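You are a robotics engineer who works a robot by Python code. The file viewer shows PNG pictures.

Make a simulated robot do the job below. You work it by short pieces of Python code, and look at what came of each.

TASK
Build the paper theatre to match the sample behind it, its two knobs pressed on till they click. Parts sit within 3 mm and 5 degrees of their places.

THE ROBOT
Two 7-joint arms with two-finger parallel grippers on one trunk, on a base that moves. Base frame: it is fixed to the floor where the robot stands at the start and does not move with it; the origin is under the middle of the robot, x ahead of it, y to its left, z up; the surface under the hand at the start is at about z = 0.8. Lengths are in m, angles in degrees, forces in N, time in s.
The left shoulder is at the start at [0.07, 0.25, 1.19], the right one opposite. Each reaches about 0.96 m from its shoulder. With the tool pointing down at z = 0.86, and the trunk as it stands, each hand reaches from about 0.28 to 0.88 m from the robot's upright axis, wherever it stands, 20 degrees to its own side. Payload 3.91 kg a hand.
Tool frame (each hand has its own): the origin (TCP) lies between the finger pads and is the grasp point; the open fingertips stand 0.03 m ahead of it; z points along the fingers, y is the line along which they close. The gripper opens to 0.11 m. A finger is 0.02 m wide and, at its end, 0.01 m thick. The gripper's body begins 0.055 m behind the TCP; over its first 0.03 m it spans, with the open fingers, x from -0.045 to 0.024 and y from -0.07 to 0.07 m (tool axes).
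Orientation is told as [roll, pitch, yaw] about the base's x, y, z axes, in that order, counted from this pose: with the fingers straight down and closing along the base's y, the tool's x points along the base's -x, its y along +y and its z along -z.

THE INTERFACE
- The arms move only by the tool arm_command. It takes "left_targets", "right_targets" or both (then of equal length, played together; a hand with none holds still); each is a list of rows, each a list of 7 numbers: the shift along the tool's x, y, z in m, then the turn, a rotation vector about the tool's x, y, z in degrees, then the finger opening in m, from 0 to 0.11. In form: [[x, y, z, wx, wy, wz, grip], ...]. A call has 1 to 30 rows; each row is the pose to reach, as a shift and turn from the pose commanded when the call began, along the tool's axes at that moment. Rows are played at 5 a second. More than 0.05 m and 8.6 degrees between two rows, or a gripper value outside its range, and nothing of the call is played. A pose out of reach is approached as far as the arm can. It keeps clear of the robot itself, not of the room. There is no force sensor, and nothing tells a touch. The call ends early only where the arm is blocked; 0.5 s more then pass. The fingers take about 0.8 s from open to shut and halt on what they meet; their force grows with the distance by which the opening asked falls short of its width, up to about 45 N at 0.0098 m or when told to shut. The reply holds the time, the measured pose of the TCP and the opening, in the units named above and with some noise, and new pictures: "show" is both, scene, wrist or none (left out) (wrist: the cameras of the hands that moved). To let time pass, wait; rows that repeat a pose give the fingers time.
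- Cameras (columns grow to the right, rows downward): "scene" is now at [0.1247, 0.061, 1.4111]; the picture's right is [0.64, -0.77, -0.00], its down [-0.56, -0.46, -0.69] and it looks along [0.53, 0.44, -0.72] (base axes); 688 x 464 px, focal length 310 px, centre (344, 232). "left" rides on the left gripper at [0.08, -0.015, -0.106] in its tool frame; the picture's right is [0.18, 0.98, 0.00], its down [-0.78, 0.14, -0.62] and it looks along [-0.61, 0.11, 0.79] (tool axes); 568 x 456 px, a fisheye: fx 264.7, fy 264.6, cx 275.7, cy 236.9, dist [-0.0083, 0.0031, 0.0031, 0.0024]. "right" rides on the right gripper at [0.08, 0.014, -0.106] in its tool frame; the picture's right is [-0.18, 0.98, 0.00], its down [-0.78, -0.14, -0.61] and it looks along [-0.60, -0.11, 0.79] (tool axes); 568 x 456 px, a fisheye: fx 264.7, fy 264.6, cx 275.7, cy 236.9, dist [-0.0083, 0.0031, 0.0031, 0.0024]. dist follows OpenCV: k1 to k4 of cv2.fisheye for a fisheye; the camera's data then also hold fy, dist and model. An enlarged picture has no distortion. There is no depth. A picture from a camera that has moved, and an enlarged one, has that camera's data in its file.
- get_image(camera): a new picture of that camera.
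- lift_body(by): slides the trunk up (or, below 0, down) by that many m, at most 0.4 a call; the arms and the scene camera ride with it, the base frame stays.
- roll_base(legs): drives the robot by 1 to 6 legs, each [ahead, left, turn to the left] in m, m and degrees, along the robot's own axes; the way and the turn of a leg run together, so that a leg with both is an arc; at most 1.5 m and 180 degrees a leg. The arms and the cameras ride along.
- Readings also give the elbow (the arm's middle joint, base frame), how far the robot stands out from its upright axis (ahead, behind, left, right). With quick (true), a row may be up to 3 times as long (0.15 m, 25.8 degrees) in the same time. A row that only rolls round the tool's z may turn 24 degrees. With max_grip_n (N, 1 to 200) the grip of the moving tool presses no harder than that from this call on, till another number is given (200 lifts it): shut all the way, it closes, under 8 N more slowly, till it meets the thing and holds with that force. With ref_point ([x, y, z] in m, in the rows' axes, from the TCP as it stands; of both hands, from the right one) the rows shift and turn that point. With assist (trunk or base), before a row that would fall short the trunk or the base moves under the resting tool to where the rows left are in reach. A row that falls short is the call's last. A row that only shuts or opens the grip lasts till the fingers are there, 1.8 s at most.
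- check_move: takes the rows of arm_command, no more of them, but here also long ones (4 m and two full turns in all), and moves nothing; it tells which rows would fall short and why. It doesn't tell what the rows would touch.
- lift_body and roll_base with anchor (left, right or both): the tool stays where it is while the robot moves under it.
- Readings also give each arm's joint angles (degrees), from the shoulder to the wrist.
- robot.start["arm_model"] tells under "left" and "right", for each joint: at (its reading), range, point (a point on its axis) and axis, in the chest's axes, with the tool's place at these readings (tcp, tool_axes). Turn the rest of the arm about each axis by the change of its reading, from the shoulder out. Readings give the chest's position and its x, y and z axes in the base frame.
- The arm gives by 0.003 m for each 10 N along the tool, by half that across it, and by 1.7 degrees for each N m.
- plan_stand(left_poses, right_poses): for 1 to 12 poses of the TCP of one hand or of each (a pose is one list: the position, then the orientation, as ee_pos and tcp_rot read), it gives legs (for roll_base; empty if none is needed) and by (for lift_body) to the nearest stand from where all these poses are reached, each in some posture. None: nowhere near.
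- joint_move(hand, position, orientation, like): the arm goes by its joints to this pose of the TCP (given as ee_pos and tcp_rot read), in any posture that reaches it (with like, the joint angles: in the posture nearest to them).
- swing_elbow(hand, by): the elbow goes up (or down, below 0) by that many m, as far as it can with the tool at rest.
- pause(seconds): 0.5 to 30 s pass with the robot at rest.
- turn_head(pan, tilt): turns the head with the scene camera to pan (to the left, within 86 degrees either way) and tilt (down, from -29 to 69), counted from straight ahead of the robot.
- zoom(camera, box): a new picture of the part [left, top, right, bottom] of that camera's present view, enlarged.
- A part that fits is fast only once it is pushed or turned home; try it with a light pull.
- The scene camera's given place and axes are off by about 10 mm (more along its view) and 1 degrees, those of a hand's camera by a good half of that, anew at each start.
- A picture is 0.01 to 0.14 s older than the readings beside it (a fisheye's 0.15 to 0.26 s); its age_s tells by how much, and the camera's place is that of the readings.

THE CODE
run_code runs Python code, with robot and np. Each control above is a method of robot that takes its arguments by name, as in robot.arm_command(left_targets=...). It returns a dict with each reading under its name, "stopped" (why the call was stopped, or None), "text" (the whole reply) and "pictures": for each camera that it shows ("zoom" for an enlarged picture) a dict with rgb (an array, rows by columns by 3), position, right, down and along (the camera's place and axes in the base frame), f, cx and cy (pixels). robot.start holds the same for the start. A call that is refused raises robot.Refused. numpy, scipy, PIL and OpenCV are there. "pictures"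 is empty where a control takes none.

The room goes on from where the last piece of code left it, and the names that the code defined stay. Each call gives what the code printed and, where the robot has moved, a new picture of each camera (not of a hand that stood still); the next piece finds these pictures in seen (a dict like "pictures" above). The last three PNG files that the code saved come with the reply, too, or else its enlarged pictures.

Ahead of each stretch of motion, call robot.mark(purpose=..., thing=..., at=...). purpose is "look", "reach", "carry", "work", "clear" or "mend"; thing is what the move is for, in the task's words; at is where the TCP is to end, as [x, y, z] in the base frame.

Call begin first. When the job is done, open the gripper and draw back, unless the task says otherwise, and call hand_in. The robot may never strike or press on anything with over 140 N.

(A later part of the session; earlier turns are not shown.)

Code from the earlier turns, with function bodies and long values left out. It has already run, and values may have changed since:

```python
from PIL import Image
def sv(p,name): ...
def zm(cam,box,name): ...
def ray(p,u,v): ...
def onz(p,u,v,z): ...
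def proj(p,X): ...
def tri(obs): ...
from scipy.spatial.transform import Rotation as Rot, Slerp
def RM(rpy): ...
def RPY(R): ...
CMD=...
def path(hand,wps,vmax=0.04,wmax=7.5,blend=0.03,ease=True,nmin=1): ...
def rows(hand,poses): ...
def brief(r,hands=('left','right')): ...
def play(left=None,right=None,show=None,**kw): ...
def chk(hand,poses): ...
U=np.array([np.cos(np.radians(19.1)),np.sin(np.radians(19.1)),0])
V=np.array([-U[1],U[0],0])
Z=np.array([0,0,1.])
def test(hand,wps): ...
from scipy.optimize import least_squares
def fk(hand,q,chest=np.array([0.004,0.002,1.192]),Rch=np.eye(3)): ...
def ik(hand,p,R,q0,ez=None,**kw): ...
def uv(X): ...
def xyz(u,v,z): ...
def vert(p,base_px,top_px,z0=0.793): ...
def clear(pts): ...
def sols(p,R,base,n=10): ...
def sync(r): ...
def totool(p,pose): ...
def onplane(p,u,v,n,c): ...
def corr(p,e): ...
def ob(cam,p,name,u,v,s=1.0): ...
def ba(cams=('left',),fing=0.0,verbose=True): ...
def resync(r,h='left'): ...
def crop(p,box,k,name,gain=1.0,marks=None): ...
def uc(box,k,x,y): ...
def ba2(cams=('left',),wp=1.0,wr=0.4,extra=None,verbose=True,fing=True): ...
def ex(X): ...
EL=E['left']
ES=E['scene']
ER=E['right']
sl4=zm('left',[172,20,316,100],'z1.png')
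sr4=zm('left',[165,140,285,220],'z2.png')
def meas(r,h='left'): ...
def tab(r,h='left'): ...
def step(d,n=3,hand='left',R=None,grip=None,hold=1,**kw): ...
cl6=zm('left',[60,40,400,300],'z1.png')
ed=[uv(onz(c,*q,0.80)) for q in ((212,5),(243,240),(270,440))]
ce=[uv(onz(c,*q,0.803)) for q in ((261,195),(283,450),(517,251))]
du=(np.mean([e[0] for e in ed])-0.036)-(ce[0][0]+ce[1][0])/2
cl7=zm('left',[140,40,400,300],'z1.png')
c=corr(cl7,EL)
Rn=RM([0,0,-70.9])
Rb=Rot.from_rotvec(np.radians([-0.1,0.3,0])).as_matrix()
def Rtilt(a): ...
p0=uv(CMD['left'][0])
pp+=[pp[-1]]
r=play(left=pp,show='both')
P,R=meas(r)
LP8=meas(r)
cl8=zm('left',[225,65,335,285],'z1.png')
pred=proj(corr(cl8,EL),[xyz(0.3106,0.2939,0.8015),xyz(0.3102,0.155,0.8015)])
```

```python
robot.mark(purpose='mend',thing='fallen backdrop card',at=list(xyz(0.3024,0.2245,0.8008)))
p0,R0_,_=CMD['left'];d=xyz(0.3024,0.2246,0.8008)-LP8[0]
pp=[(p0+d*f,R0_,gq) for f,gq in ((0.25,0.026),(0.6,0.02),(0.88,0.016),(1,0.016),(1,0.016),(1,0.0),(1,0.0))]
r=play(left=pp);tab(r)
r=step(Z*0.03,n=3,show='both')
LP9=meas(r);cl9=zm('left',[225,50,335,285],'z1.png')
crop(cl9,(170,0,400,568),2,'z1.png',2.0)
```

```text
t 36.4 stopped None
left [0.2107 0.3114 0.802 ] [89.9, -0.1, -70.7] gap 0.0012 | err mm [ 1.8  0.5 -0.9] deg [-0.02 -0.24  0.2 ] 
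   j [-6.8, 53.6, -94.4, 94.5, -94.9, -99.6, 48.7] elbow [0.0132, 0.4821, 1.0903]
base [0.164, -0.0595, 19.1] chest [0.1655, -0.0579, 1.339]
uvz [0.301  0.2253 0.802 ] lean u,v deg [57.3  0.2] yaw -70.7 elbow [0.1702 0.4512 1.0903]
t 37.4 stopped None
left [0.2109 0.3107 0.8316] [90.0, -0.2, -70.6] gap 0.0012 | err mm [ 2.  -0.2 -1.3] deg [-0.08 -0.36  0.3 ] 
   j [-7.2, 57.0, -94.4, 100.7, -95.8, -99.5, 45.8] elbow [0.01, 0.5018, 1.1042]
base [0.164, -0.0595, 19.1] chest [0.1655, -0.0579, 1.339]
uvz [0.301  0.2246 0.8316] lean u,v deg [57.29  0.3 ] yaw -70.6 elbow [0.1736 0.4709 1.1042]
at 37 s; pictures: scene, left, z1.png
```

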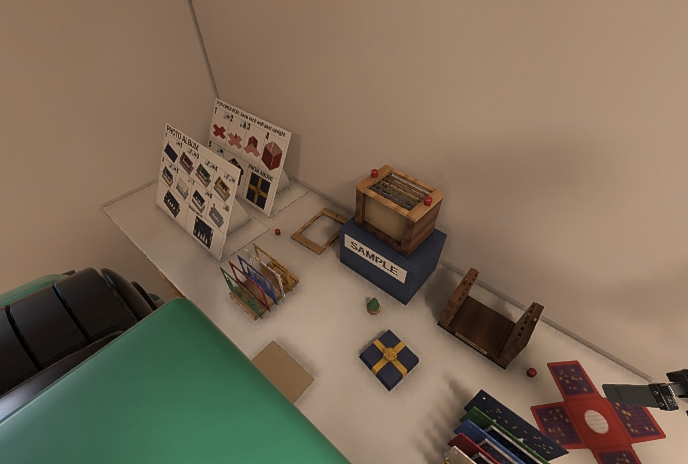

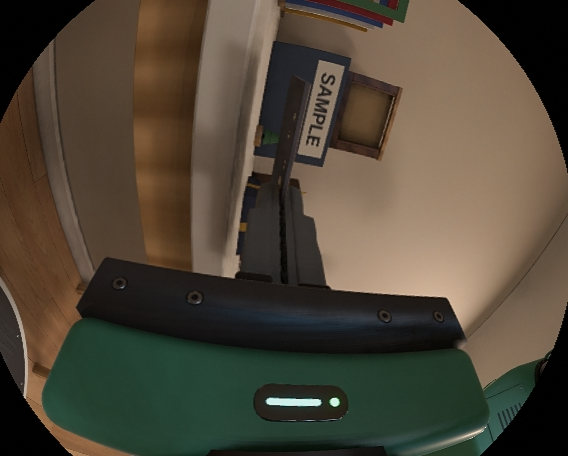

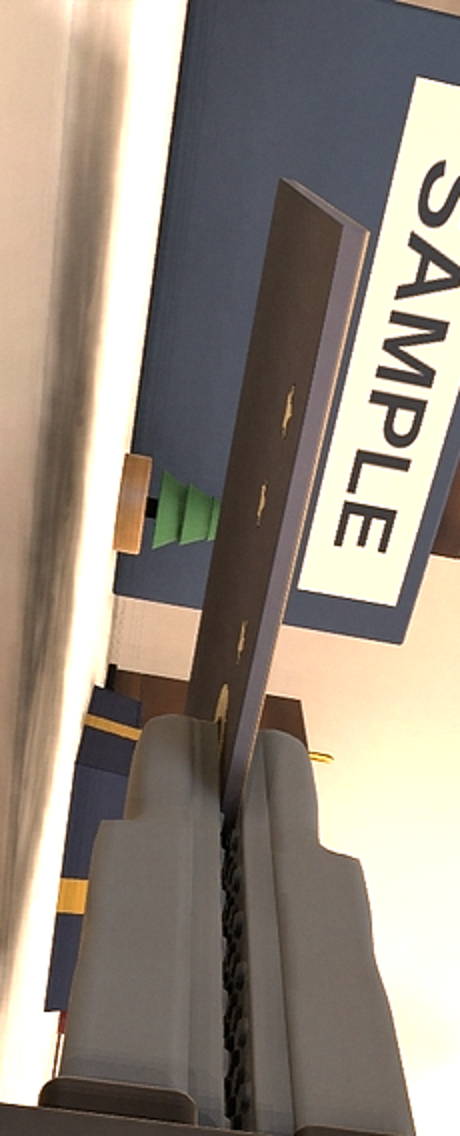

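```python
def d2(q): return ((q[0])/2-0.5,(q[1]+250)/2-0.5)
ZT=0.9257
cL=corr(sl4,EL);cR=corr(sr4,EL)
ribL=np.array([[uv(onz(cL,*d2(q),ZT)) for q in pr_] for pr_ in (((272,407),(339,420)),((414,443),(480,457)),((555,475),(620,488)),((691,507),(755,519)),((821,536),(883,548)))])
ribR=np.array([[uv(onz(cR,*d2(q),ZT)) for q in pr_] for pr_ in (((260,404),(332,413)),((409,430),(482,438)),((559,454),(629,462)),((707,477),(774,485)))])
print('L ribs',ribL.mean(1)[:,:2],'flat',(ribL[:,1,0]-ribL[:,0,0]));print('R ribs',ribR.mean(1)[:,:2])
print('L wall',[uv(onz(cL,*d2(q),ZT)) for q in ((99,130),(1072,368),(113,315),(1040,527))])
print('R wall',[uv(onz(cR,*d2(q),ZT)) for q in ((100,420),(900,543),(108,538))])
print('pin bases',uv(onz(cL,*d2((593,346)),ZT)),uv(onz(cR,*d2((589,551)),ZT)))
robot.mark(purpose='mend',thing='backdrop card of the paper theatre',at=list(xyz(0.832,-0.076,0.935)))
pp=path('left',[(xyz(0.36,0.22,0.875),Rtilt(80),0),(xyz(0.48,0.20,0.945),Rtilt(45),0),(xyz(0.58,0.10,1.01),Rtilt(10),0),(xyz(0.70,-0.076,1.066),Rtilt(0),0),(xyz(0.830,-0.076,1.056),Rtilt(0),0)],vmax=0.032,wmax=6.5,blend=0.05)
pp+=[pp[-1]];print(len(pp));rr=chk('left',pp)
if 'every row' in rr['text']:
    r=play(left=pp,show='both');tab(r)
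```

```text
L ribs [[ 0.7499 -0.0108]
 [ 0.768  -0.0113]
 [ 0.7864 -0.0112]
 [ 0.8045 -0.0112]
 [ 0.8221 -0.0112]] flat [0.0085 0.0085 0.0086 0.0086 0.0085]
R ribs [[ 0.7501 -0.1425]
 [ 0.768  -0.1427]
 [ 0.7862 -0.1428]
 [ 0.8043 -0.1427]]
L wall [array([0.7266, 0.0115, 0.9257]), array([0.8463, 0.0117, 0.9257]), array([ 0.7265, -0.0054,  0.9257]), array([ 0.8467, -0.0049,  0.9257])]
R wall [array([ 0.7265, -0.1484,  0.9257]), array([ 0.8251, -0.1479,  0.9257]), array([ 0.7263, -0.1652,  0.9257])]
pin bases [0.7859 0.0027 0.9257] [ 0.7863 -0.1562  0.9257]
27
every row is in reach
t 43.4 stopped None
left [0.8111 0.1995 1.0576] [0.0, 0.2, -70.8] gap 0.0012 | err mm [ 1.9 -0.3  1.6] deg [ 0.29 -0.23  0.1 ] 
   j [71.6, 11.1, -71.7, 66.9, 67.2, -95.5, -38.5] elbow [0.4818, 0.3798, 1.2246]
base [0.164, -0.0595, 19.1] chest [0.1697, -0.059, 1.3413]
uvz [ 0.8317 -0.0769  1.0576] lean u,v deg [-0.   0.2] yaw -70.8 elbow [0.5796 0.2012 1.2246]
at 43 s; pictures: scene, left
```

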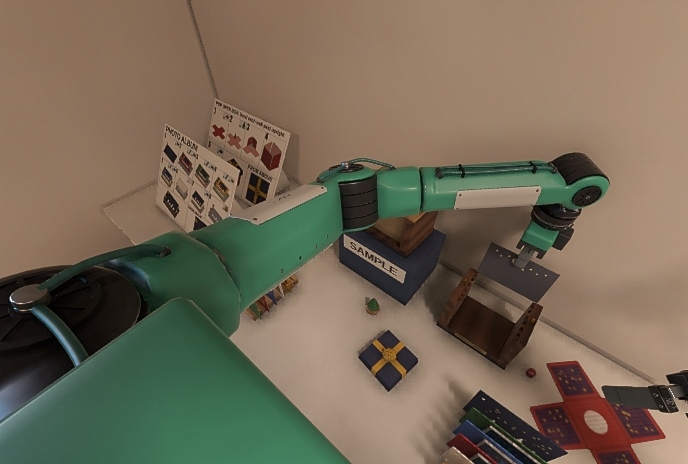

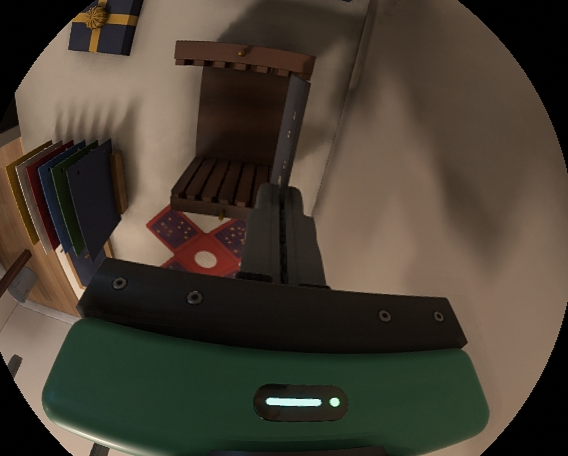

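```python
LP10=meas(r)
al=zm('left',[235,35,331,131],'z1.png')
as_=zm('scene',[450,235,570,325],'z2.png')
ar=zm('right',[225,165,345,285],'z3.png')
for p_,n in ((al,'z1.png'),(as_,'z2.png'),(ar,'z3.png')): Image.fromarray(np.clip(p_['rgb']*1.6,0,255).astype(np.uint8)).save(n)
```

```text
at 43 s; pictures: z1.png, z2.png, z3.png
```

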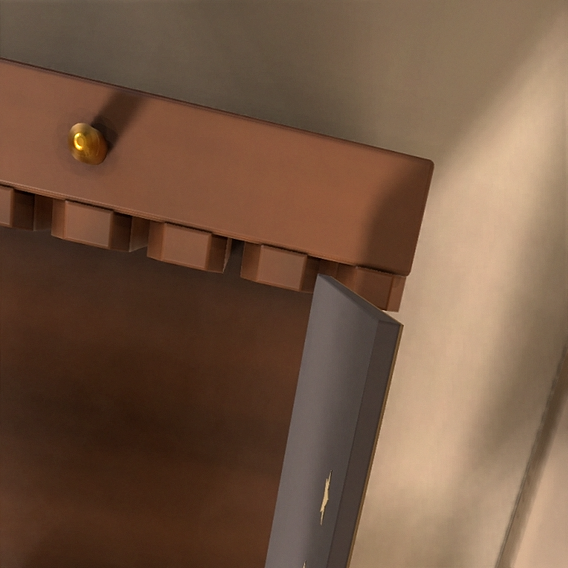

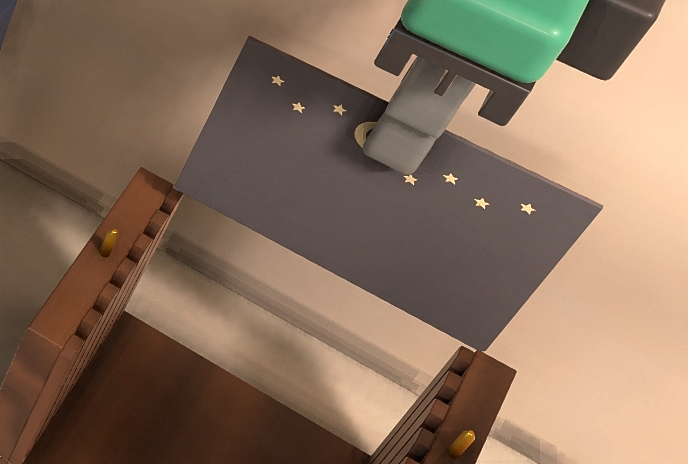

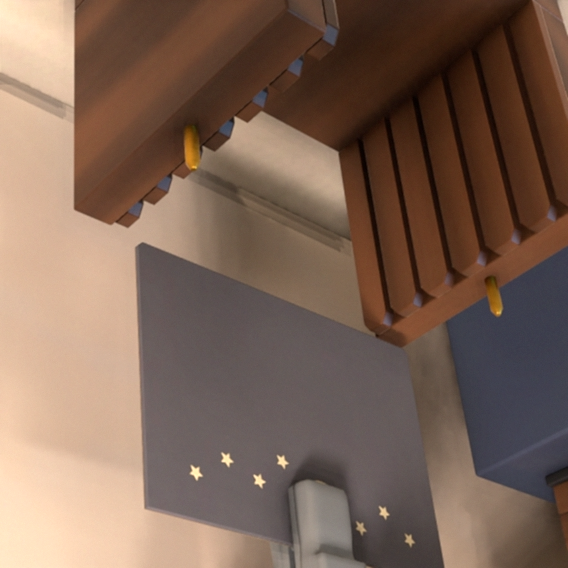

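```python
TH=dict(FLt=xyz(0.7264,0.0115,ZT),BLt=xyz(0.8463,0.0115,ZT),FRt=xyz(0.7264,-0.1651,ZT),BRt=xyz(0.8463,-0.1651,ZT),BLi=xyz(0.8463,-0.0053,ZT),FLi=xyz(0.7264,-0.0053,ZT),FRi=xyz(0.7264,-0.1483,ZT),BRi=xyz(0.8463,-0.1483,ZT))
SLOT=[0.7863+0.018*(i-2.5) for i in range(6)];VC=-0.0768
def fitcard(views,x0,dims=(0.139,0.104),free=False,prior=None):
    # views: (picture, E, {theatre corner:px}, {(side,vert,face):px}); side +1 left, vert 1 top/0 bottom, face -1 front/+1 back
    def cp(x,k):
        R=Rot.from_rotvec(np.radians(x[3:6])).as_matrix();w,h=x[6]/1000,x[7]/1000
        return xyz(*(x[:3]/1000+R@np.array([k[2]*0.0015,k[0]*w/2,k[1]*h])))
    def f(x):
        res=[]
        for i,(p,E_,t_,c_) in enumerate(views):
            e=x[8+6*i:14+6*i];c=corr(p,E_+e)
            for n,q in t_.items(): res+=list(proj(c,TH[n])[0]-q)
            for k,q in c_.items(): res+=list((proj(c,cp(x,k))[0]-q)/(1.3 if k[1]>0.5 else 2))
            res+=list(e/np.array([1.5,1.5,1.5,.3,.3,.3]))
        res+=list((x[6:8]-np.array(dims)*1000)/(2 if free else 0.1))+list((x[:3]-np.array(x0)*1000)/5)+list(x[3:6]/2)
        return np.array(res)
    s_=least_squares(f,np.r_[np.array(x0)*1000,0,0,0,np.array(dims)*1000,np.zeros(6*len(views))]);x=s_.x
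    print('bottom mid',x[:3].round(1),'rot u,v,z',x[3:6].round(2),'w,h',x[6:8].round(1),'rms',np.sqrt(np.mean(s_.fun**2)).round(2))
    for k in ((1,0,0),(-1,0,0),(1,1,0),(-1,1,0)): print(k,(uv(cp(x,k))*1000).round(1))
    for i in range(len(views)): print('  cam',x[8+6*i:14+6*i].round(2))
    return x
x=fitcard([(as_,ES,dict(BLt=(141,167),FLt=(29,330),BRt=(517,371)),{(1,1,-1):(249,39),(-1,1,-1):(601,211),(1,0.02,-1):(173,186),(-1,0.02,-1):(486,351)}),
 (ar,ER,dict(BRt=(75,210),BLt=(403,347),FRt=(290,11)),{(-1,0.02,-1):(141,246),(-1,1,-1):(149,509),(1,0.02,-1):(407,351)}),
 (al,EL,dict(BLt=(434,160),BLi=(410,275)),{(1,1,-1):(379,322),(1,1,1):(404,324),(1,0.02,-1):(318,274)})],[0.8317,-0.0769,0.944],free=True)
print(SLOT)
```

```text
bottom mid [830.7 -77.7 942.5] rot u,v,z [-0.29  0.06  0.67] w,h [139.8 105.7] rms 0.9
(1, 0, 0) [829.8  -7.8 942.2]
(-1, 0, 0) [ 831.5 -147.6  942.9]
(1, 1, 0) [ 829.9   -7.3 1047.9]
(-1, 1, 0) [ 831.6 -147.1 1048.6]
  cam [-0.61 -0.88 -1.18 -0.01  0.01 -0.01]
  cam [-0.17 -3.68 -0.   -0.08  0.1   0.13]
  cam [-0.73 -0.98 -1.24  0.09 -0.36 -0.09]
[0.7413, 0.7593, 0.7773, 0.7953, 0.8133, 0.8313]
at 43 s; pictures: none, as the robot has not moved
```

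```python
print('floor',[uv(onplane(cR,*d2(q),V,-0.1427)) for q in ((318,75),(650,137),(1066,208))])
robot.mark(purpose='carry',thing='backdrop card of the paper theatre',at=list(xyz(0.8323,-0.076,0.934)))
p0,R0_,_=CMD['left'];R1=Rot.from_euler('z',-0.5,degrees=True).as_matrix()@R0_;cor=U*0.0006+V*0.0007
pp=[(p0+cor-Z*dz,R1,0.0) for dz in (0.005,0.012,0.018,0.024,0.032,0.04,0.047,0.047)]
r=play(left=pp,show='both');tab(r)
al=zm('left',[235,35,331,131],'z1.png');Image.fromarray(np.clip(al['rgb']*1.6,0,255).astype(np.uint8)).save('z1.png')
as_=zm('scene',[430,250,570,370],'z2.png');Image.fromarray(np.clip(as_['rgb']*1.6,0,255).astype(np.uint8)).save('z2.png')
```

```text
floor [array([ 0.7261, -0.1427,  0.8188]), array([ 0.7787, -0.1427,  0.82  ]), array([ 0.8467, -0.1427,  0.8187])]
t 45.2 stopped None
left [0.8109 0.1992 1.0096] [0.2, 0.5, -71.2] gap 0.0012 | err mm [ 1.4 -1.4  0.6] deg [ 0.64 -0.33  0.2 ] 
   j [68.4, 10.4, -73.1, 64.5, 64.8, -91.7, -40.1] elbow [0.4803, 0.3725, 1.1991]
base [0.164, -0.0595, 19.1] chest [0.1698, -0.0587, 1.3413]
uvz [ 0.8314 -0.0771  1.0096] lean u,v deg [0.2 0.5] yaw -71.2 elbow [0.5757 0.1948 1.1991]
at 45 s; pictures: scene, left, z1.png, z2.png
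```

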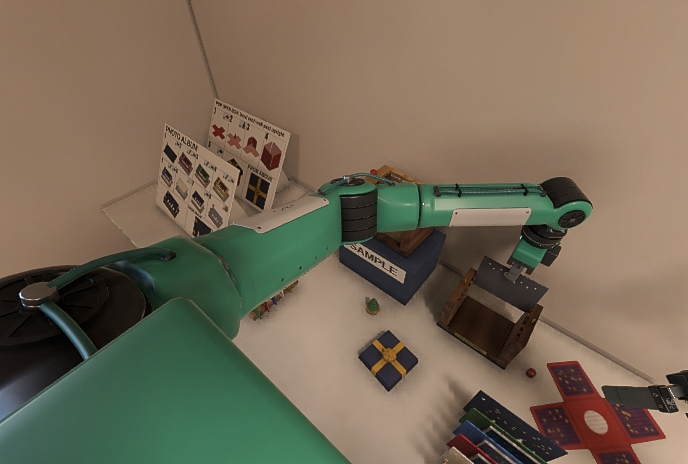

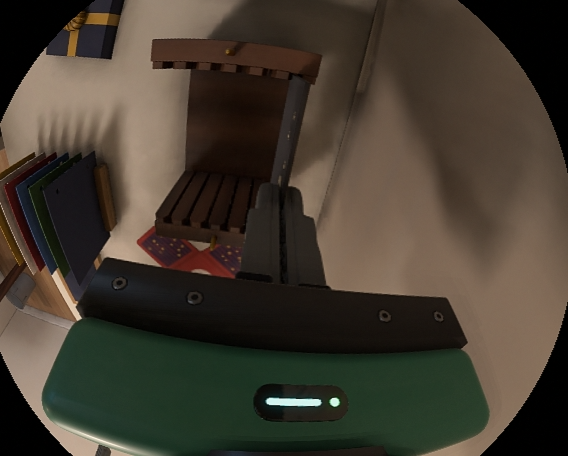

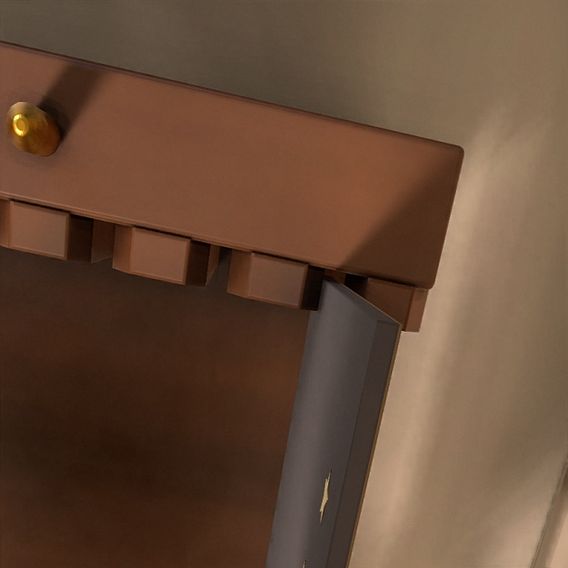

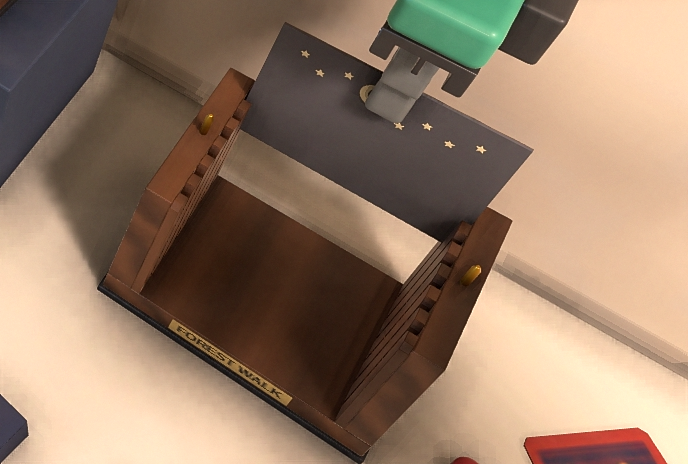

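```python
p0,R0_,_=CMD['left']
pp=[(p0-Z*dz,R0_,0.0) for dz in (0.008,0.022,0.038,0.053,0.065,0.072,0.0755,0.0755)]
r=play(left=pp,show='both');tab(r)
as_=zm('scene',[430,250,570,370],'z1.png');Image.fromarray(np.clip(as_['rgb']*1.6,0,255).astype(np.uint8)).save('z1.png')
ar=zm('right',[230,110,370,250],'z2.png');Image.fromarray(np.clip(ar['rgb']*1.5,0,255).astype(np.uint8)).save('z2.png')
```

```text
t 46.9 stopped None
left [0.8113 0.1987 0.9356] [0.1, 0.6, -71.3] gap 0.0012 | err mm [ 1.8 -1.9  2.1] deg [ 0.7 -0.2  0.1] 
   j [63.7, 8.0, -74.6, 57.6, 61.6, -85.3, -43.4] elbow [0.4759, 0.3505, 1.1714]
base [0.164, -0.0595, 19.1] chest [0.1693, -0.0588, 1.3413]
uvz [ 0.8317 -0.0777  0.9356] lean u,v deg [0.1 0.6] yaw -71.3 elbow [0.5644 0.1755 1.1714]
at 47 s; pictures: scene, left, z1.png, z2.png
```

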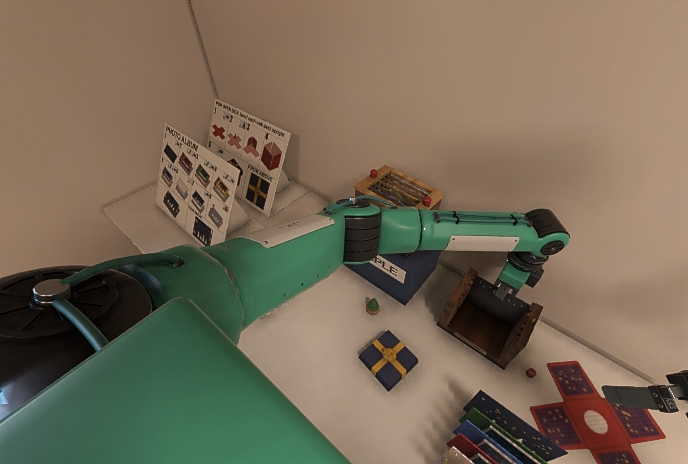

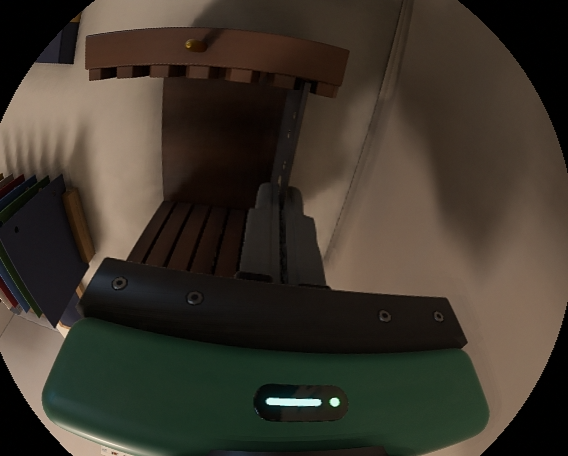

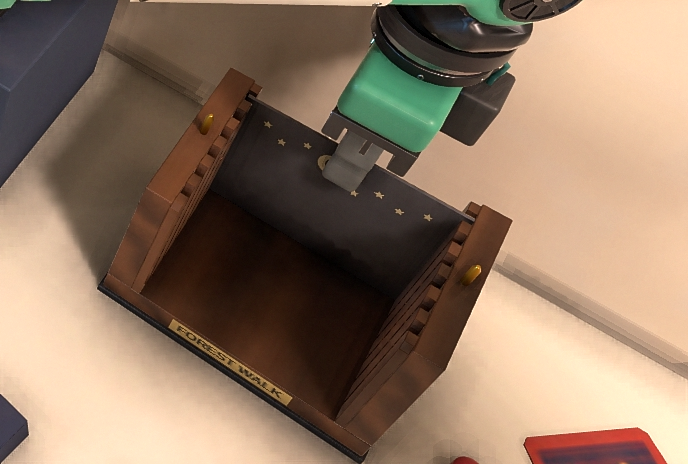

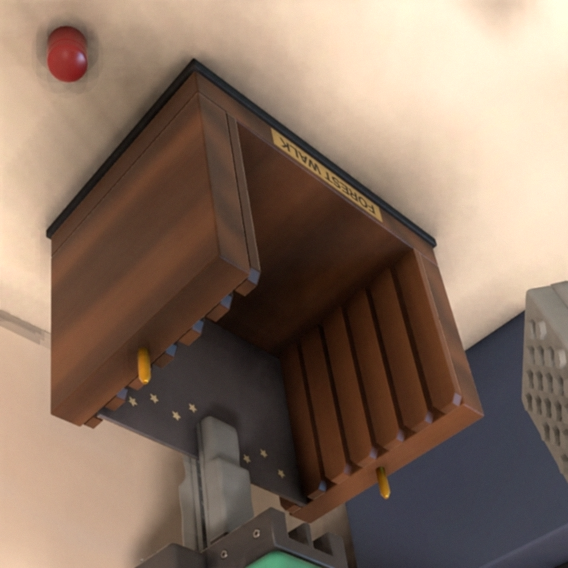

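```python
Rc=Rtilt(0)
def release_and_go(name,u_card,gap=0.008):
    p0,R0_,_=CMD['left'];a=uv(p0)
    robot.mark(purpose='clear',thing='card in its slot',at=list(p0+Z*0.06))
    r=play(left=[(p0,R0_,gap),(p0+Z*0.006,R0_,gap),(p0+Z*0.02,R0_,gap),(p0+Z*0.04,R0_,gap)])
    robot.mark(purpose='reach',thing=name+' card of the paper theatre',at=list(xyz(u_card,0.4396,0.926)))
    pp=path('left',[(xyz(a[0]-0.01,a[1],1.01),None,gap),(xyz(0.66,-0.02,1.02),Rc,0.016),(xyz(u_card+0.02,0.30,1.0),Rc,0.016),(xyz(u_card-0.002,0.4396,0.985),Rc,0.016),(xyz(u_card-0.002,0.4396,0.962),Rc,0.016)],vmax=0.045,blend=0.05)
    pp+=[pp[-1]];print(len(pp))
    r=play(left=pp,show='both');tab(r);return r
r=release_and_go('blue',0.491,0.012)
LPh=meas(r);hz=zm('left',[215,55,335,285],'z1.png')
```

```text
t 49.2 stopped None
left [0.8122 0.1972 0.9762] [0.3, 0.1, -71.2] gap 0.0122 | err mm [ 2.7 -3.4  2.7] deg [ 0.29 -0.55  0.2 ] 
   j [66.3, 9.7, -74.1, 61.9, 63.7, -88.4, -41.4] elbow [0.4757, 0.3706, 1.1857]
base [0.164, -0.0595, 19.1] chest [0.1696, -0.059, 1.3415]
19
t 54.2 stopped None
left [0.3195 0.5737 0.9621] [0.2, -0.3, -71.0] gap 0.0156 | err mm [ 1.3 -1.7  0.1] deg [-0.12 -0.59 -0.1 ] 
   j [38.1, 95.5, -72.8, 114.7, 78.5, -56.7, -67.0] elbow [0.0079, 0.5776, 1.36]
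base [0.164, -0.0595, 19.1] chest [0.1661, -0.0569, 1.3397]
uvz [0.4896 0.4376 0.9621] lean u,v deg [ 0.2 -0.3] yaw -71.0 elbow [0.1965 0.5432 1.36  ]
at 54 s; pictures: scene, left, z1.png
```

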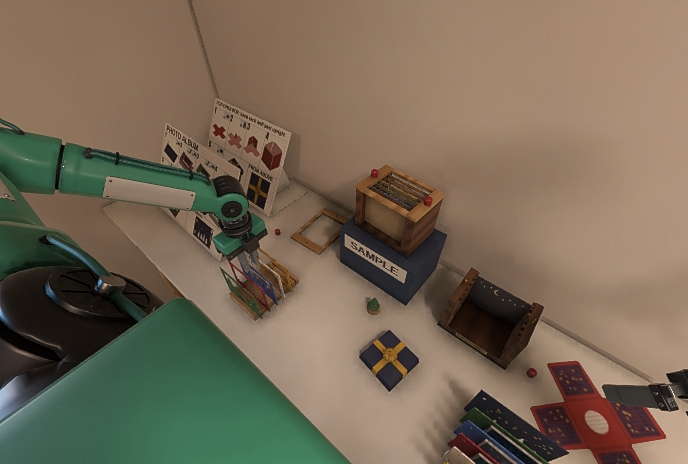

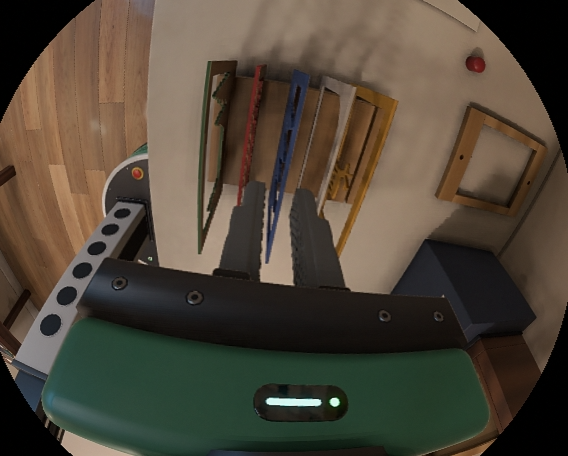

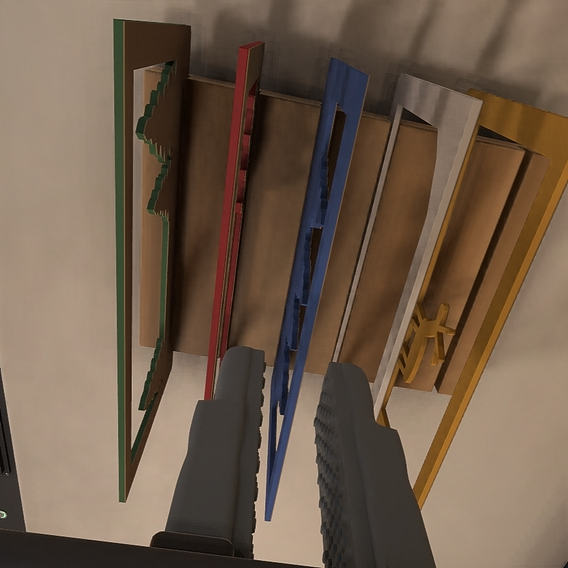

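```python
ZC=0.916
def edge(hz,a,b):
    c=corr(hz,EL);A=uv(onz(c,*a,ZC));B=uv(onz(c,*b,ZC));m=(A+B)/2
    print('L',A,'R',B,'w',np.linalg.norm(A-B).round(4),'mid',m,'yaw',np.degrees(np.arctan2(B[0]-A[0],A[1]-B[1])).round(2));return m
m=edge(hz,(364,75),(268,520))
for n,a,b in (('green',(118,19),(122,501)),):print(n);edge(hz,a,b)
def carry_wps(m,slot):
    return [(xyz(m[0],m[1],0.995),Rc,0),(xyz(m[0]+0.004,0.29,1.05),Rc,0),(xyz(0.58,0.10,1.066),Rc,0),(xyz(min(0.70,SLOT[slot]-0.05),VC,1.066),Rc,0),(xyz(SLOT[slot]-0.0015,VC+0.001,1.053),Rc,0)]
pp=path('left',[(xyz(m[0],m[1],0.926),Rc,0.016)]+carry_wps(m,4),vmax=0.04,blend=0.001);print(len(pp));chk('left',pp)
```

```text
L [0.4925 0.5095 0.916 ] R [0.4926 0.3701 0.916 ] w 0.1394 mid [0.4926 0.4398 0.916 ] yaw 0.04
green
L [0.4385 0.5099 0.916 ] R [0.4384 0.3703 0.916 ] w 0.1396 mid [0.4385 0.4401 0.916 ] yaw -0.03
22
every row is in reach
at 54 s; pictures: scene
```

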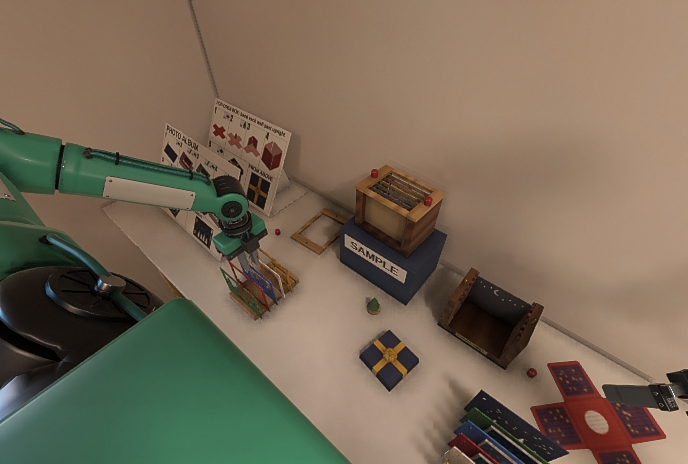

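```python
def grasp_and_carry(name,m,slot,r):
    P,R=meas(r);p0,R0_,_=CMD['left'];tgt=xyz(m[0]-0.0012,m[1],0.926);d=tgt-P;dh=d*np.array([1,1,0])
    robot.mark(purpose='reach',thing=name+' card of the paper theatre',at=list(tgt))
    pp=[(p0+dh+Z*d[2]*f,R0_,0.016) for f in (0.2,0.55,0.85,1.0)];pp+=[(pp[-1][0],R0_,0.0)]*2
    r=play(left=pp);tab(r);Pg,Rg=meas(r)
    if r['left_finger_gap']<0.0006: print('no card');return r,Pg
    robot.mark(purpose='carry',thing=name+' card of the paper theatre',at=list(xyz(SLOT[slot],VC,0.935)))
    a=uv(CMD['left'][0]);dv=uv(Pg)[1]-m[1]
    pp=path('left',[(xyz(a[0],a[1],1.062),Rc,0),(xyz(a[0]+0.02,0.28,1.066),Rc,0),(xyz(0.58,0.10,1.066),Rc,0),(xyz(min(0.70,SLOT[slot]-0.05),VC,1.066),Rc,0),(xyz(SLOT[slot]-0.0015,VC+0.001+dv,1.051),Rc,0)],vmax=0.034,blend=0.025)
    pp[0]=(CMD['left'][0]+Z*0.008,pp[0][1],0.0)
    pp+=[pp[-1]];print(len(pp));rr=chk('left',pp)
    if 'every row' in rr['text']:
        r=play(left=pp,show='both');tab(r)
    return r,Pg
def views3():
    global al,as_,ar
    al=zm('left',[235,35,331,131],'z1.png');as_=zm('scene',[435,235,575,355],'z2.png');ar=zm('right',[225,160,365,300],'z3.png')
    for p_,n in ((al,'z1.png'),(as_,'z2.png'),(ar,'z3.png')): Image.fromarray(np.clip(p_['rgb']*1.6,0,255).astype(np.uint8)).save(n)
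r,Pg=grasp_and_carry('blue',m,4,r);views3()
```

```text
t 56.0 stopped None
left [0.3212 0.5772 0.9259] [0.1, -0.3, -71.0] gap 0.0012 | err mm [ 2.1 -0.9 -0. ] deg [-0.15 -0.49 -0.1 ] 
   j [36.0, 92.0, -74.3, 111.0, 76.2, -53.7, -66.6] elbow [0.019, 0.5779, 1.3387]
base [0.164, -0.0595, 19.1] chest [0.1662, -0.0569, 1.3397]
uvz [0.4924 0.4403 0.9259] lean u,v deg [ 0.1 -0.3] yaw -71.0 elbow [0.2071 0.5399 1.3387]
27
every row is in reach
t 62.4 stopped None
left [0.7934 0.1945 1.0534] [0.1, -0.2, -71.0] gap 0.0012 | err mm [1.7 0.  2.4] deg [-0.06 -0.46 -0.1 ] 
   j [71.6, 13.2, -73.9, 71.5, 69.1, -94.6, -35.5] elbow [0.4768, 0.3953, 1.2192]
base [0.164, -0.0595, 19.1] chest [0.17, -0.0588, 1.3396]
uvz [ 0.8134 -0.0758  1.0534] lean u,v deg [ 0.1 -0.2] yaw -71.0 elbow [0.5799 0.2175 1.2192]
at 62 s; pictures: scene, left, z1.png, z2.png, z3.png
```

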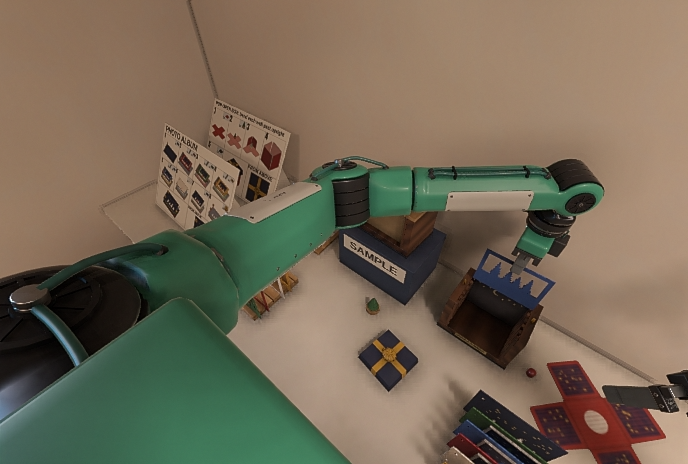

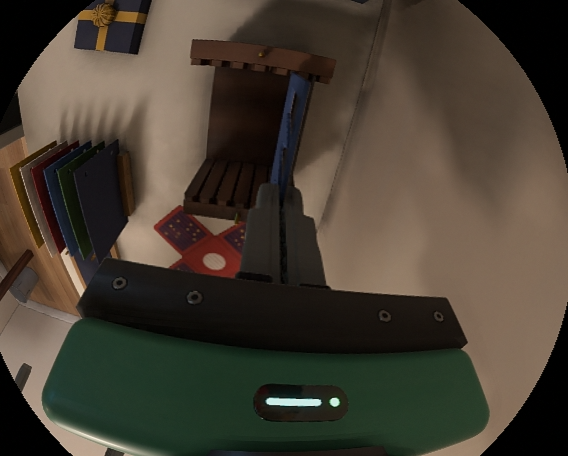

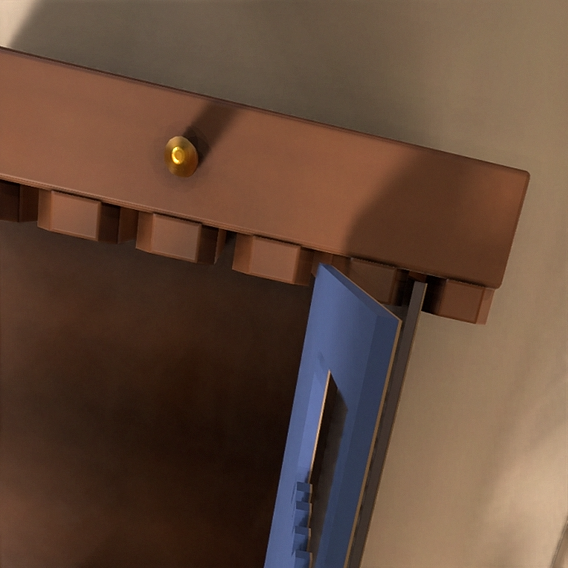

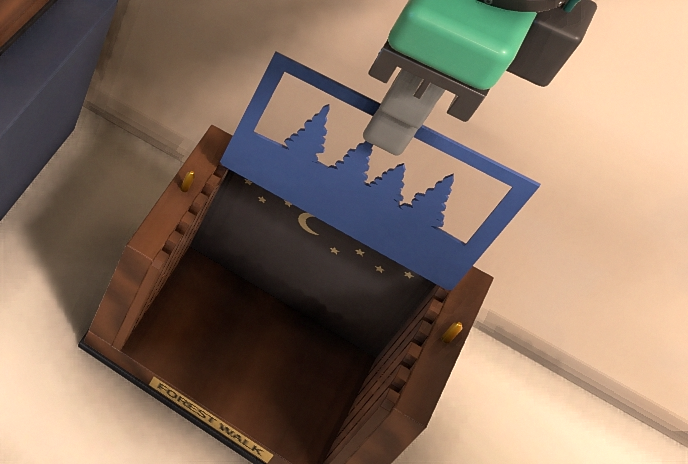

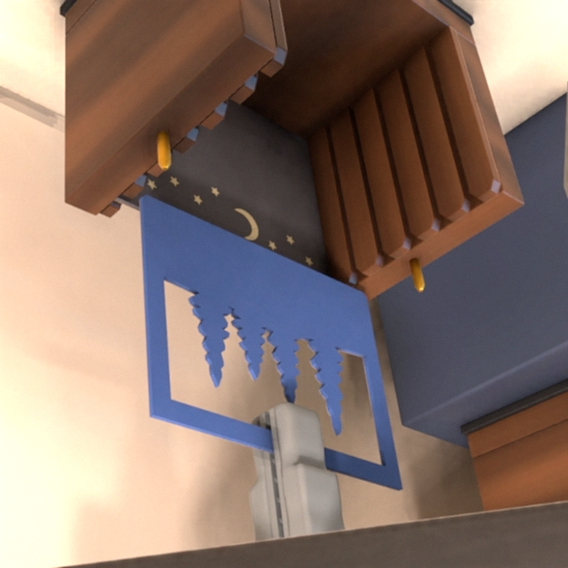

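```python
x=fitcard([(as_,ES,dict(BLt=(212,124),FLt=(128,245),BRt=(493,277),FRt=(427,424)),{(1,1,-1):(275,54),(-1,1,-1):(539,187),(1,0.02,-1):(220,163),(-1,0.02,-1):(453,289)}),
 (ar,ER,dict(BRt=(65,202),FLt=(524,204),FRt=(245,37)),{(-1,0.02,-1):(143,197),(-1,1,-1):(153,417),(1,1,-1):(402,488),(1,0.02,-1):(367,295)}),
 (al,EL,dict(BLt=(529,173),BLi=(502,288)),{(1,1,-1):(378,317),(1,1,1):(402,321),(1,0.02,-1):(320,262)})],[0.8134,-0.076,0.939],dims=(0.140,0.105))
```

```text
bottom mid [813.7 -77.2 934.7] rot u,v,z [-0.02  0.16  0.49] w,h [140. 105.] rms 1.0
(1, 0, 0) [813.1  -7.2 934.7]
(-1, 0, 0) [ 814.3 -147.2  934.7]
(1, 1, 0) [ 813.4   -7.2 1039.7]
(-1, 1, 0) [ 814.6 -147.2 1039.8]
  cam [-1.2  -0.33 -2.9  -0.    0.01  0.02]
  cam [-0.14 -3.01 -0.42 -0.1   0.22  0.08]
  cam [-0.28  0.23 -1.64 -0.09 -0.32  0.07]
at 62 s; pictures: none, as the robot has not moved
```

```python
def insert(name,x,slot):
    p0,R0_,_=CMD['left'];D=x[2]/1000-0.819+0.001
    cor=U*(SLOT[slot]-x[0]/1000)+V*(VC-x[1]/1000);assert np.linalg.norm(cor)<0.004 and 0.105<D<0.13
    R1=Rot.from_euler('z',-0.7*x[5],degrees=True).as_matrix()@R0_
    robot.mark(purpose='carry',thing=name+' card of the paper theatre',at=list(p0+cor-Z*D))
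    pp=[(p0+cor-Z*dz,R1,0.0) for dz in (0.003,0.008,0.014,0.021,0.031,0.045,0.062,0.08,D-0.021,D-0.009,D-0.003,D,D)]
    r=play(left=pp,show='both');tab(r)
    a=zm('scene',[430,250,570,370],'z1.png');Image.fromarray(np.clip(a['rgb']*1.6,0,255).astype(np.uint8)).save('z1.png')
    a=zm('left',[215,40,365,250],'z2.png');Image.fromarray(np.clip(a['rgb']*2.0,0,255).astype(np.uint8)).save('z2.png')
    return r
r=insert('blue',x,4)
```

```text
t 65.1 stopped None
left [0.7924 0.1948 0.938 ] [0.3, -0.2, -71.0] gap 0.0012 | err mm [1.1 0.1 3.7] deg [ 0.01 -0.65  0.24] 
   j [64.2, 11.0, -77.6, 63.7, 64.1, -84.5, -39.2] elbow [0.4649, 0.3758, 1.17]
base [0.164, -0.0595, 19.1] chest [0.1694, -0.0593, 1.3412]
uvz [ 0.8125 -0.0752  0.938 ] lean u,v deg [ 0.3 -0.2] yaw -71.0 elbow [0.5623 0.203  1.17  ]
at 65 s; pictures: scene, left, z1.png, z2.png
```

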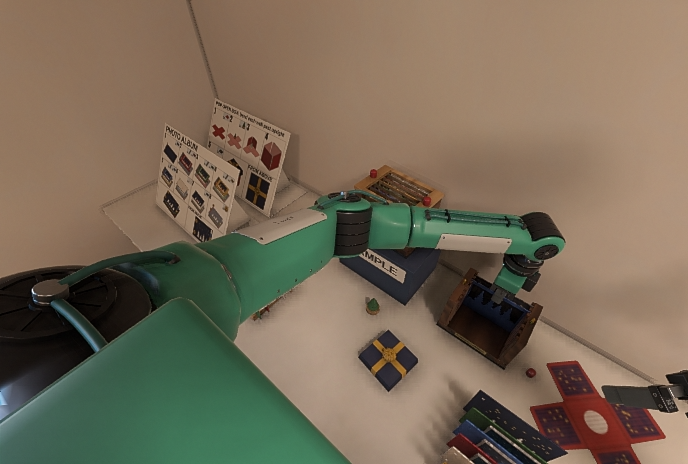

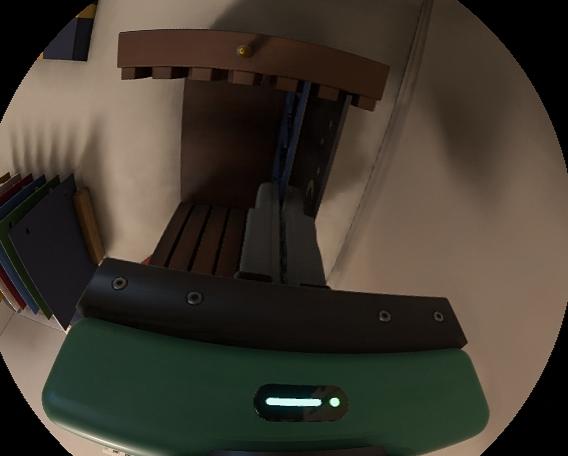

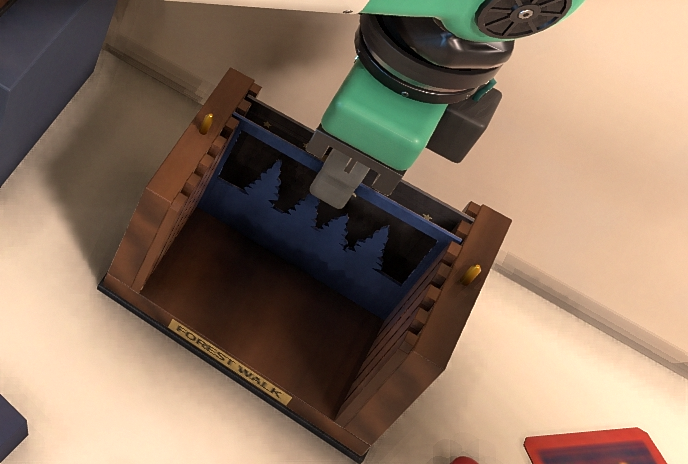

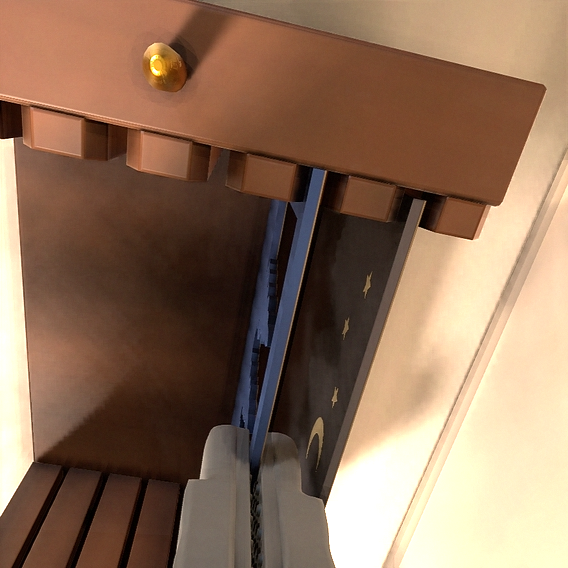

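```python
def release_and_go(name,u_card,gap=0.007):
    p0,R0_,_=CMD['left'];a=uv(p0);b=-U*0.0008
    robot.mark(purpose='clear',thing='card in its slot',at=list(p0+Z*0.06))
    r=play(left=[(p0,R0_,gap),(p0+b+Z*0.008,R0_,gap),(p0+b+Z*0.024,R0_,gap),(p0+b+Z*0.045,R0_,gap)])
    robot.mark(purpose='reach',thing=name+' card of the paper theatre',at=list(xyz(u_card,0.4396,0.926)))
    pp=path('left',[(xyz(a[0]-0.015,a[1],1.005),None,gap),(xyz(0.66,-0.02,1.01),Rc,0.016),(xyz(u_card+0.03,0.28,0.995),Rc,0.016),(xyz(u_card-0.0015,0.4405,0.985),Rc,0.016),(xyz(u_card-0.0015,0.4405,0.962),Rc,0.016)],vmax=0.042,blend=0.05)
    pp+=[pp[-1]];print(len(pp));rr=chk('left',pp);assert 'every row' in rr['text']
    r=play(left=pp,show='both');tab(r);return r
r=release_and_go('green',0.4378)
hz=zm('left',[215,55,335,285],'z1.png')
a=zm('scene',[430,250,570,370],'z2.png');Image.fromarray(np.clip(a['rgb']*1.6,0,255).astype(np.uint8)).save('z2.png')
```

```text
t 66.7 stopped None
left [0.7916 0.1947 0.9819] [0.2, 0.0, -70.9] gap 0.0061 | err mm [1.1 0.2 2.6] deg [ 0.16 -0.49  0.34] 
   j [66.6, 12.5, -75.9, 68.3, 65.4, -88.9, -37.3] elbow [0.4702, 0.3832, 1.1885]
base [0.164, -0.0595, 19.1] chest [0.1692, -0.0591, 1.3411]
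20
every row is in reach
t 71.8 stopped None
left [0.2687 0.5587 0.9615] [0.1, 0.0, -70.9] gap 0.0164 | err mm [ 0.6 -0.3 -0.5] deg [ 0.13 -0.39 -0.  ] 
   j [41.7, 101.6, -82.0, 119.9, 76.2, -51.3, -66.5] elbow [-0.0219, 0.5613, 1.389]
base [0.164, -0.0595, 19.1] chest [0.1661, -0.0578, 1.3397]
uvz [0.4367 0.44   0.9615] lean u,v deg [0.1 0. ] yaw -70.9 elbow [0.163  0.5376 1.389 ]
at 72 s; pictures: scene, left, z1.png, z2.png
```

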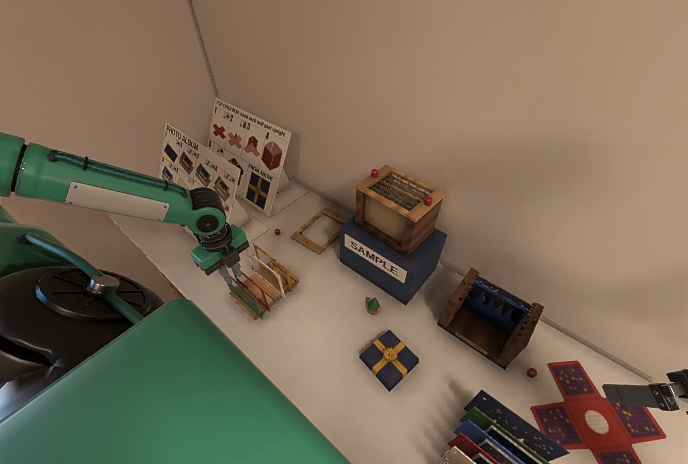

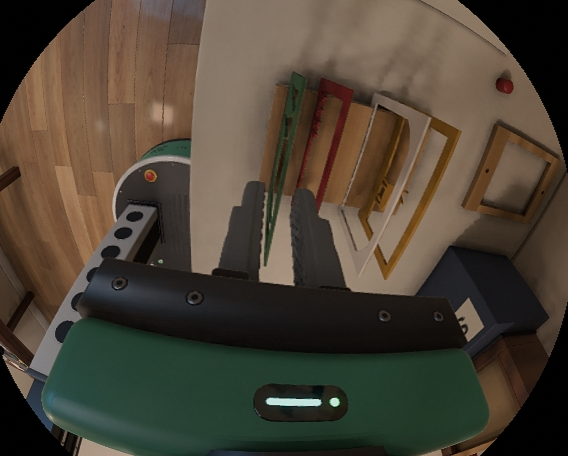

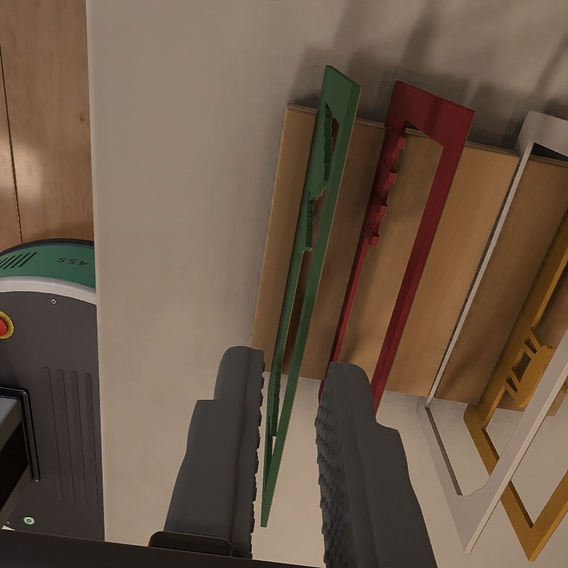

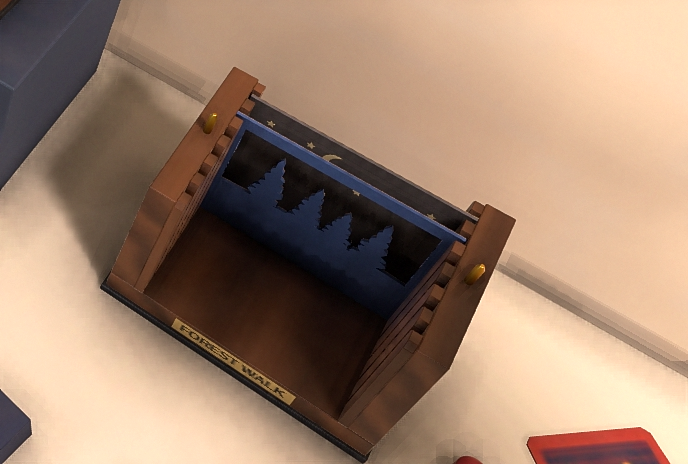

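```python
m=edge(hz,(356,85),(264,526))
def precheck(m,slot):
    pp=path('left',[(xyz(m[0],m[1],0.926),Rc,0.016),(xyz(m[0],m[1],1.062),Rc,0),(xyz(m[0]+0.02,0.28,1.066),Rc,0),(xyz(0.58,0.10,1.066),Rc,0),(xyz(min(0.70,SLOT[slot]-0.05),VC,1.066),Rc,0),(xyz(SLOT[slot],VC,1.051),Rc,0)],vmax=0.038,blend=0.001)
    return 'every row' in chk('left',pp)['text']
assert abs(m[0]-0.4385)<0.002
if precheck(m,3):
    r,Pg=grasp_and_carry('green',m,3,r);views3()
```

```text
L [0.4395 0.5102 0.916 ] R [0.44   0.3706 0.916 ] w 0.1396 mid [0.4397 0.4404 0.916 ] yaw 0.22
every row is in reach
t 73.7 stopped None
left [0.2708 0.5601 0.927 ] [0.0, -0.1, -71.1] gap 0.0011 | err mm [1.1 0.2 0.5] deg [ 0.   -0.33 -0.2 ] 
   j [39.6, 97.8, -83.7, 116.7, 73.3, -48.4, -64.7] elbow [-0.007, 0.5682, 1.3689]
base [0.164, -0.0595, 19.1] chest [0.1662, -0.0576, 1.3397]
uvz [0.4392 0.4407 0.927 ] lean u,v deg [-0.  -0.1] yaw -71.1 elbow [0.1793 0.5392 1.3689]
27
every row is in reach
t 80.1 stopped None
left [0.777  0.1886 1.055 ] [0.0, 0.0, -71.1] gap 0.0011 | err mm [2.2 0.2 4. ] deg [ 0.1 -0.3 -0.2] 
   j [69.9, 14.7, -72.4, 76.3, 68.0, -96.5, -33.1] elbow [0.4696, 0.3999, 1.2081]
base [0.164, -0.0595, 19.1] chest [0.169, -0.0586, 1.3395]
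uvz [ 0.7959 -0.076   1.055 ] lean u,v deg [0. 0.] yaw -71.1 elbow [0.5746 0.2242 1.2081]
at 80 s; pictures: scene, left, z1.png, z2.png, z3.png
```

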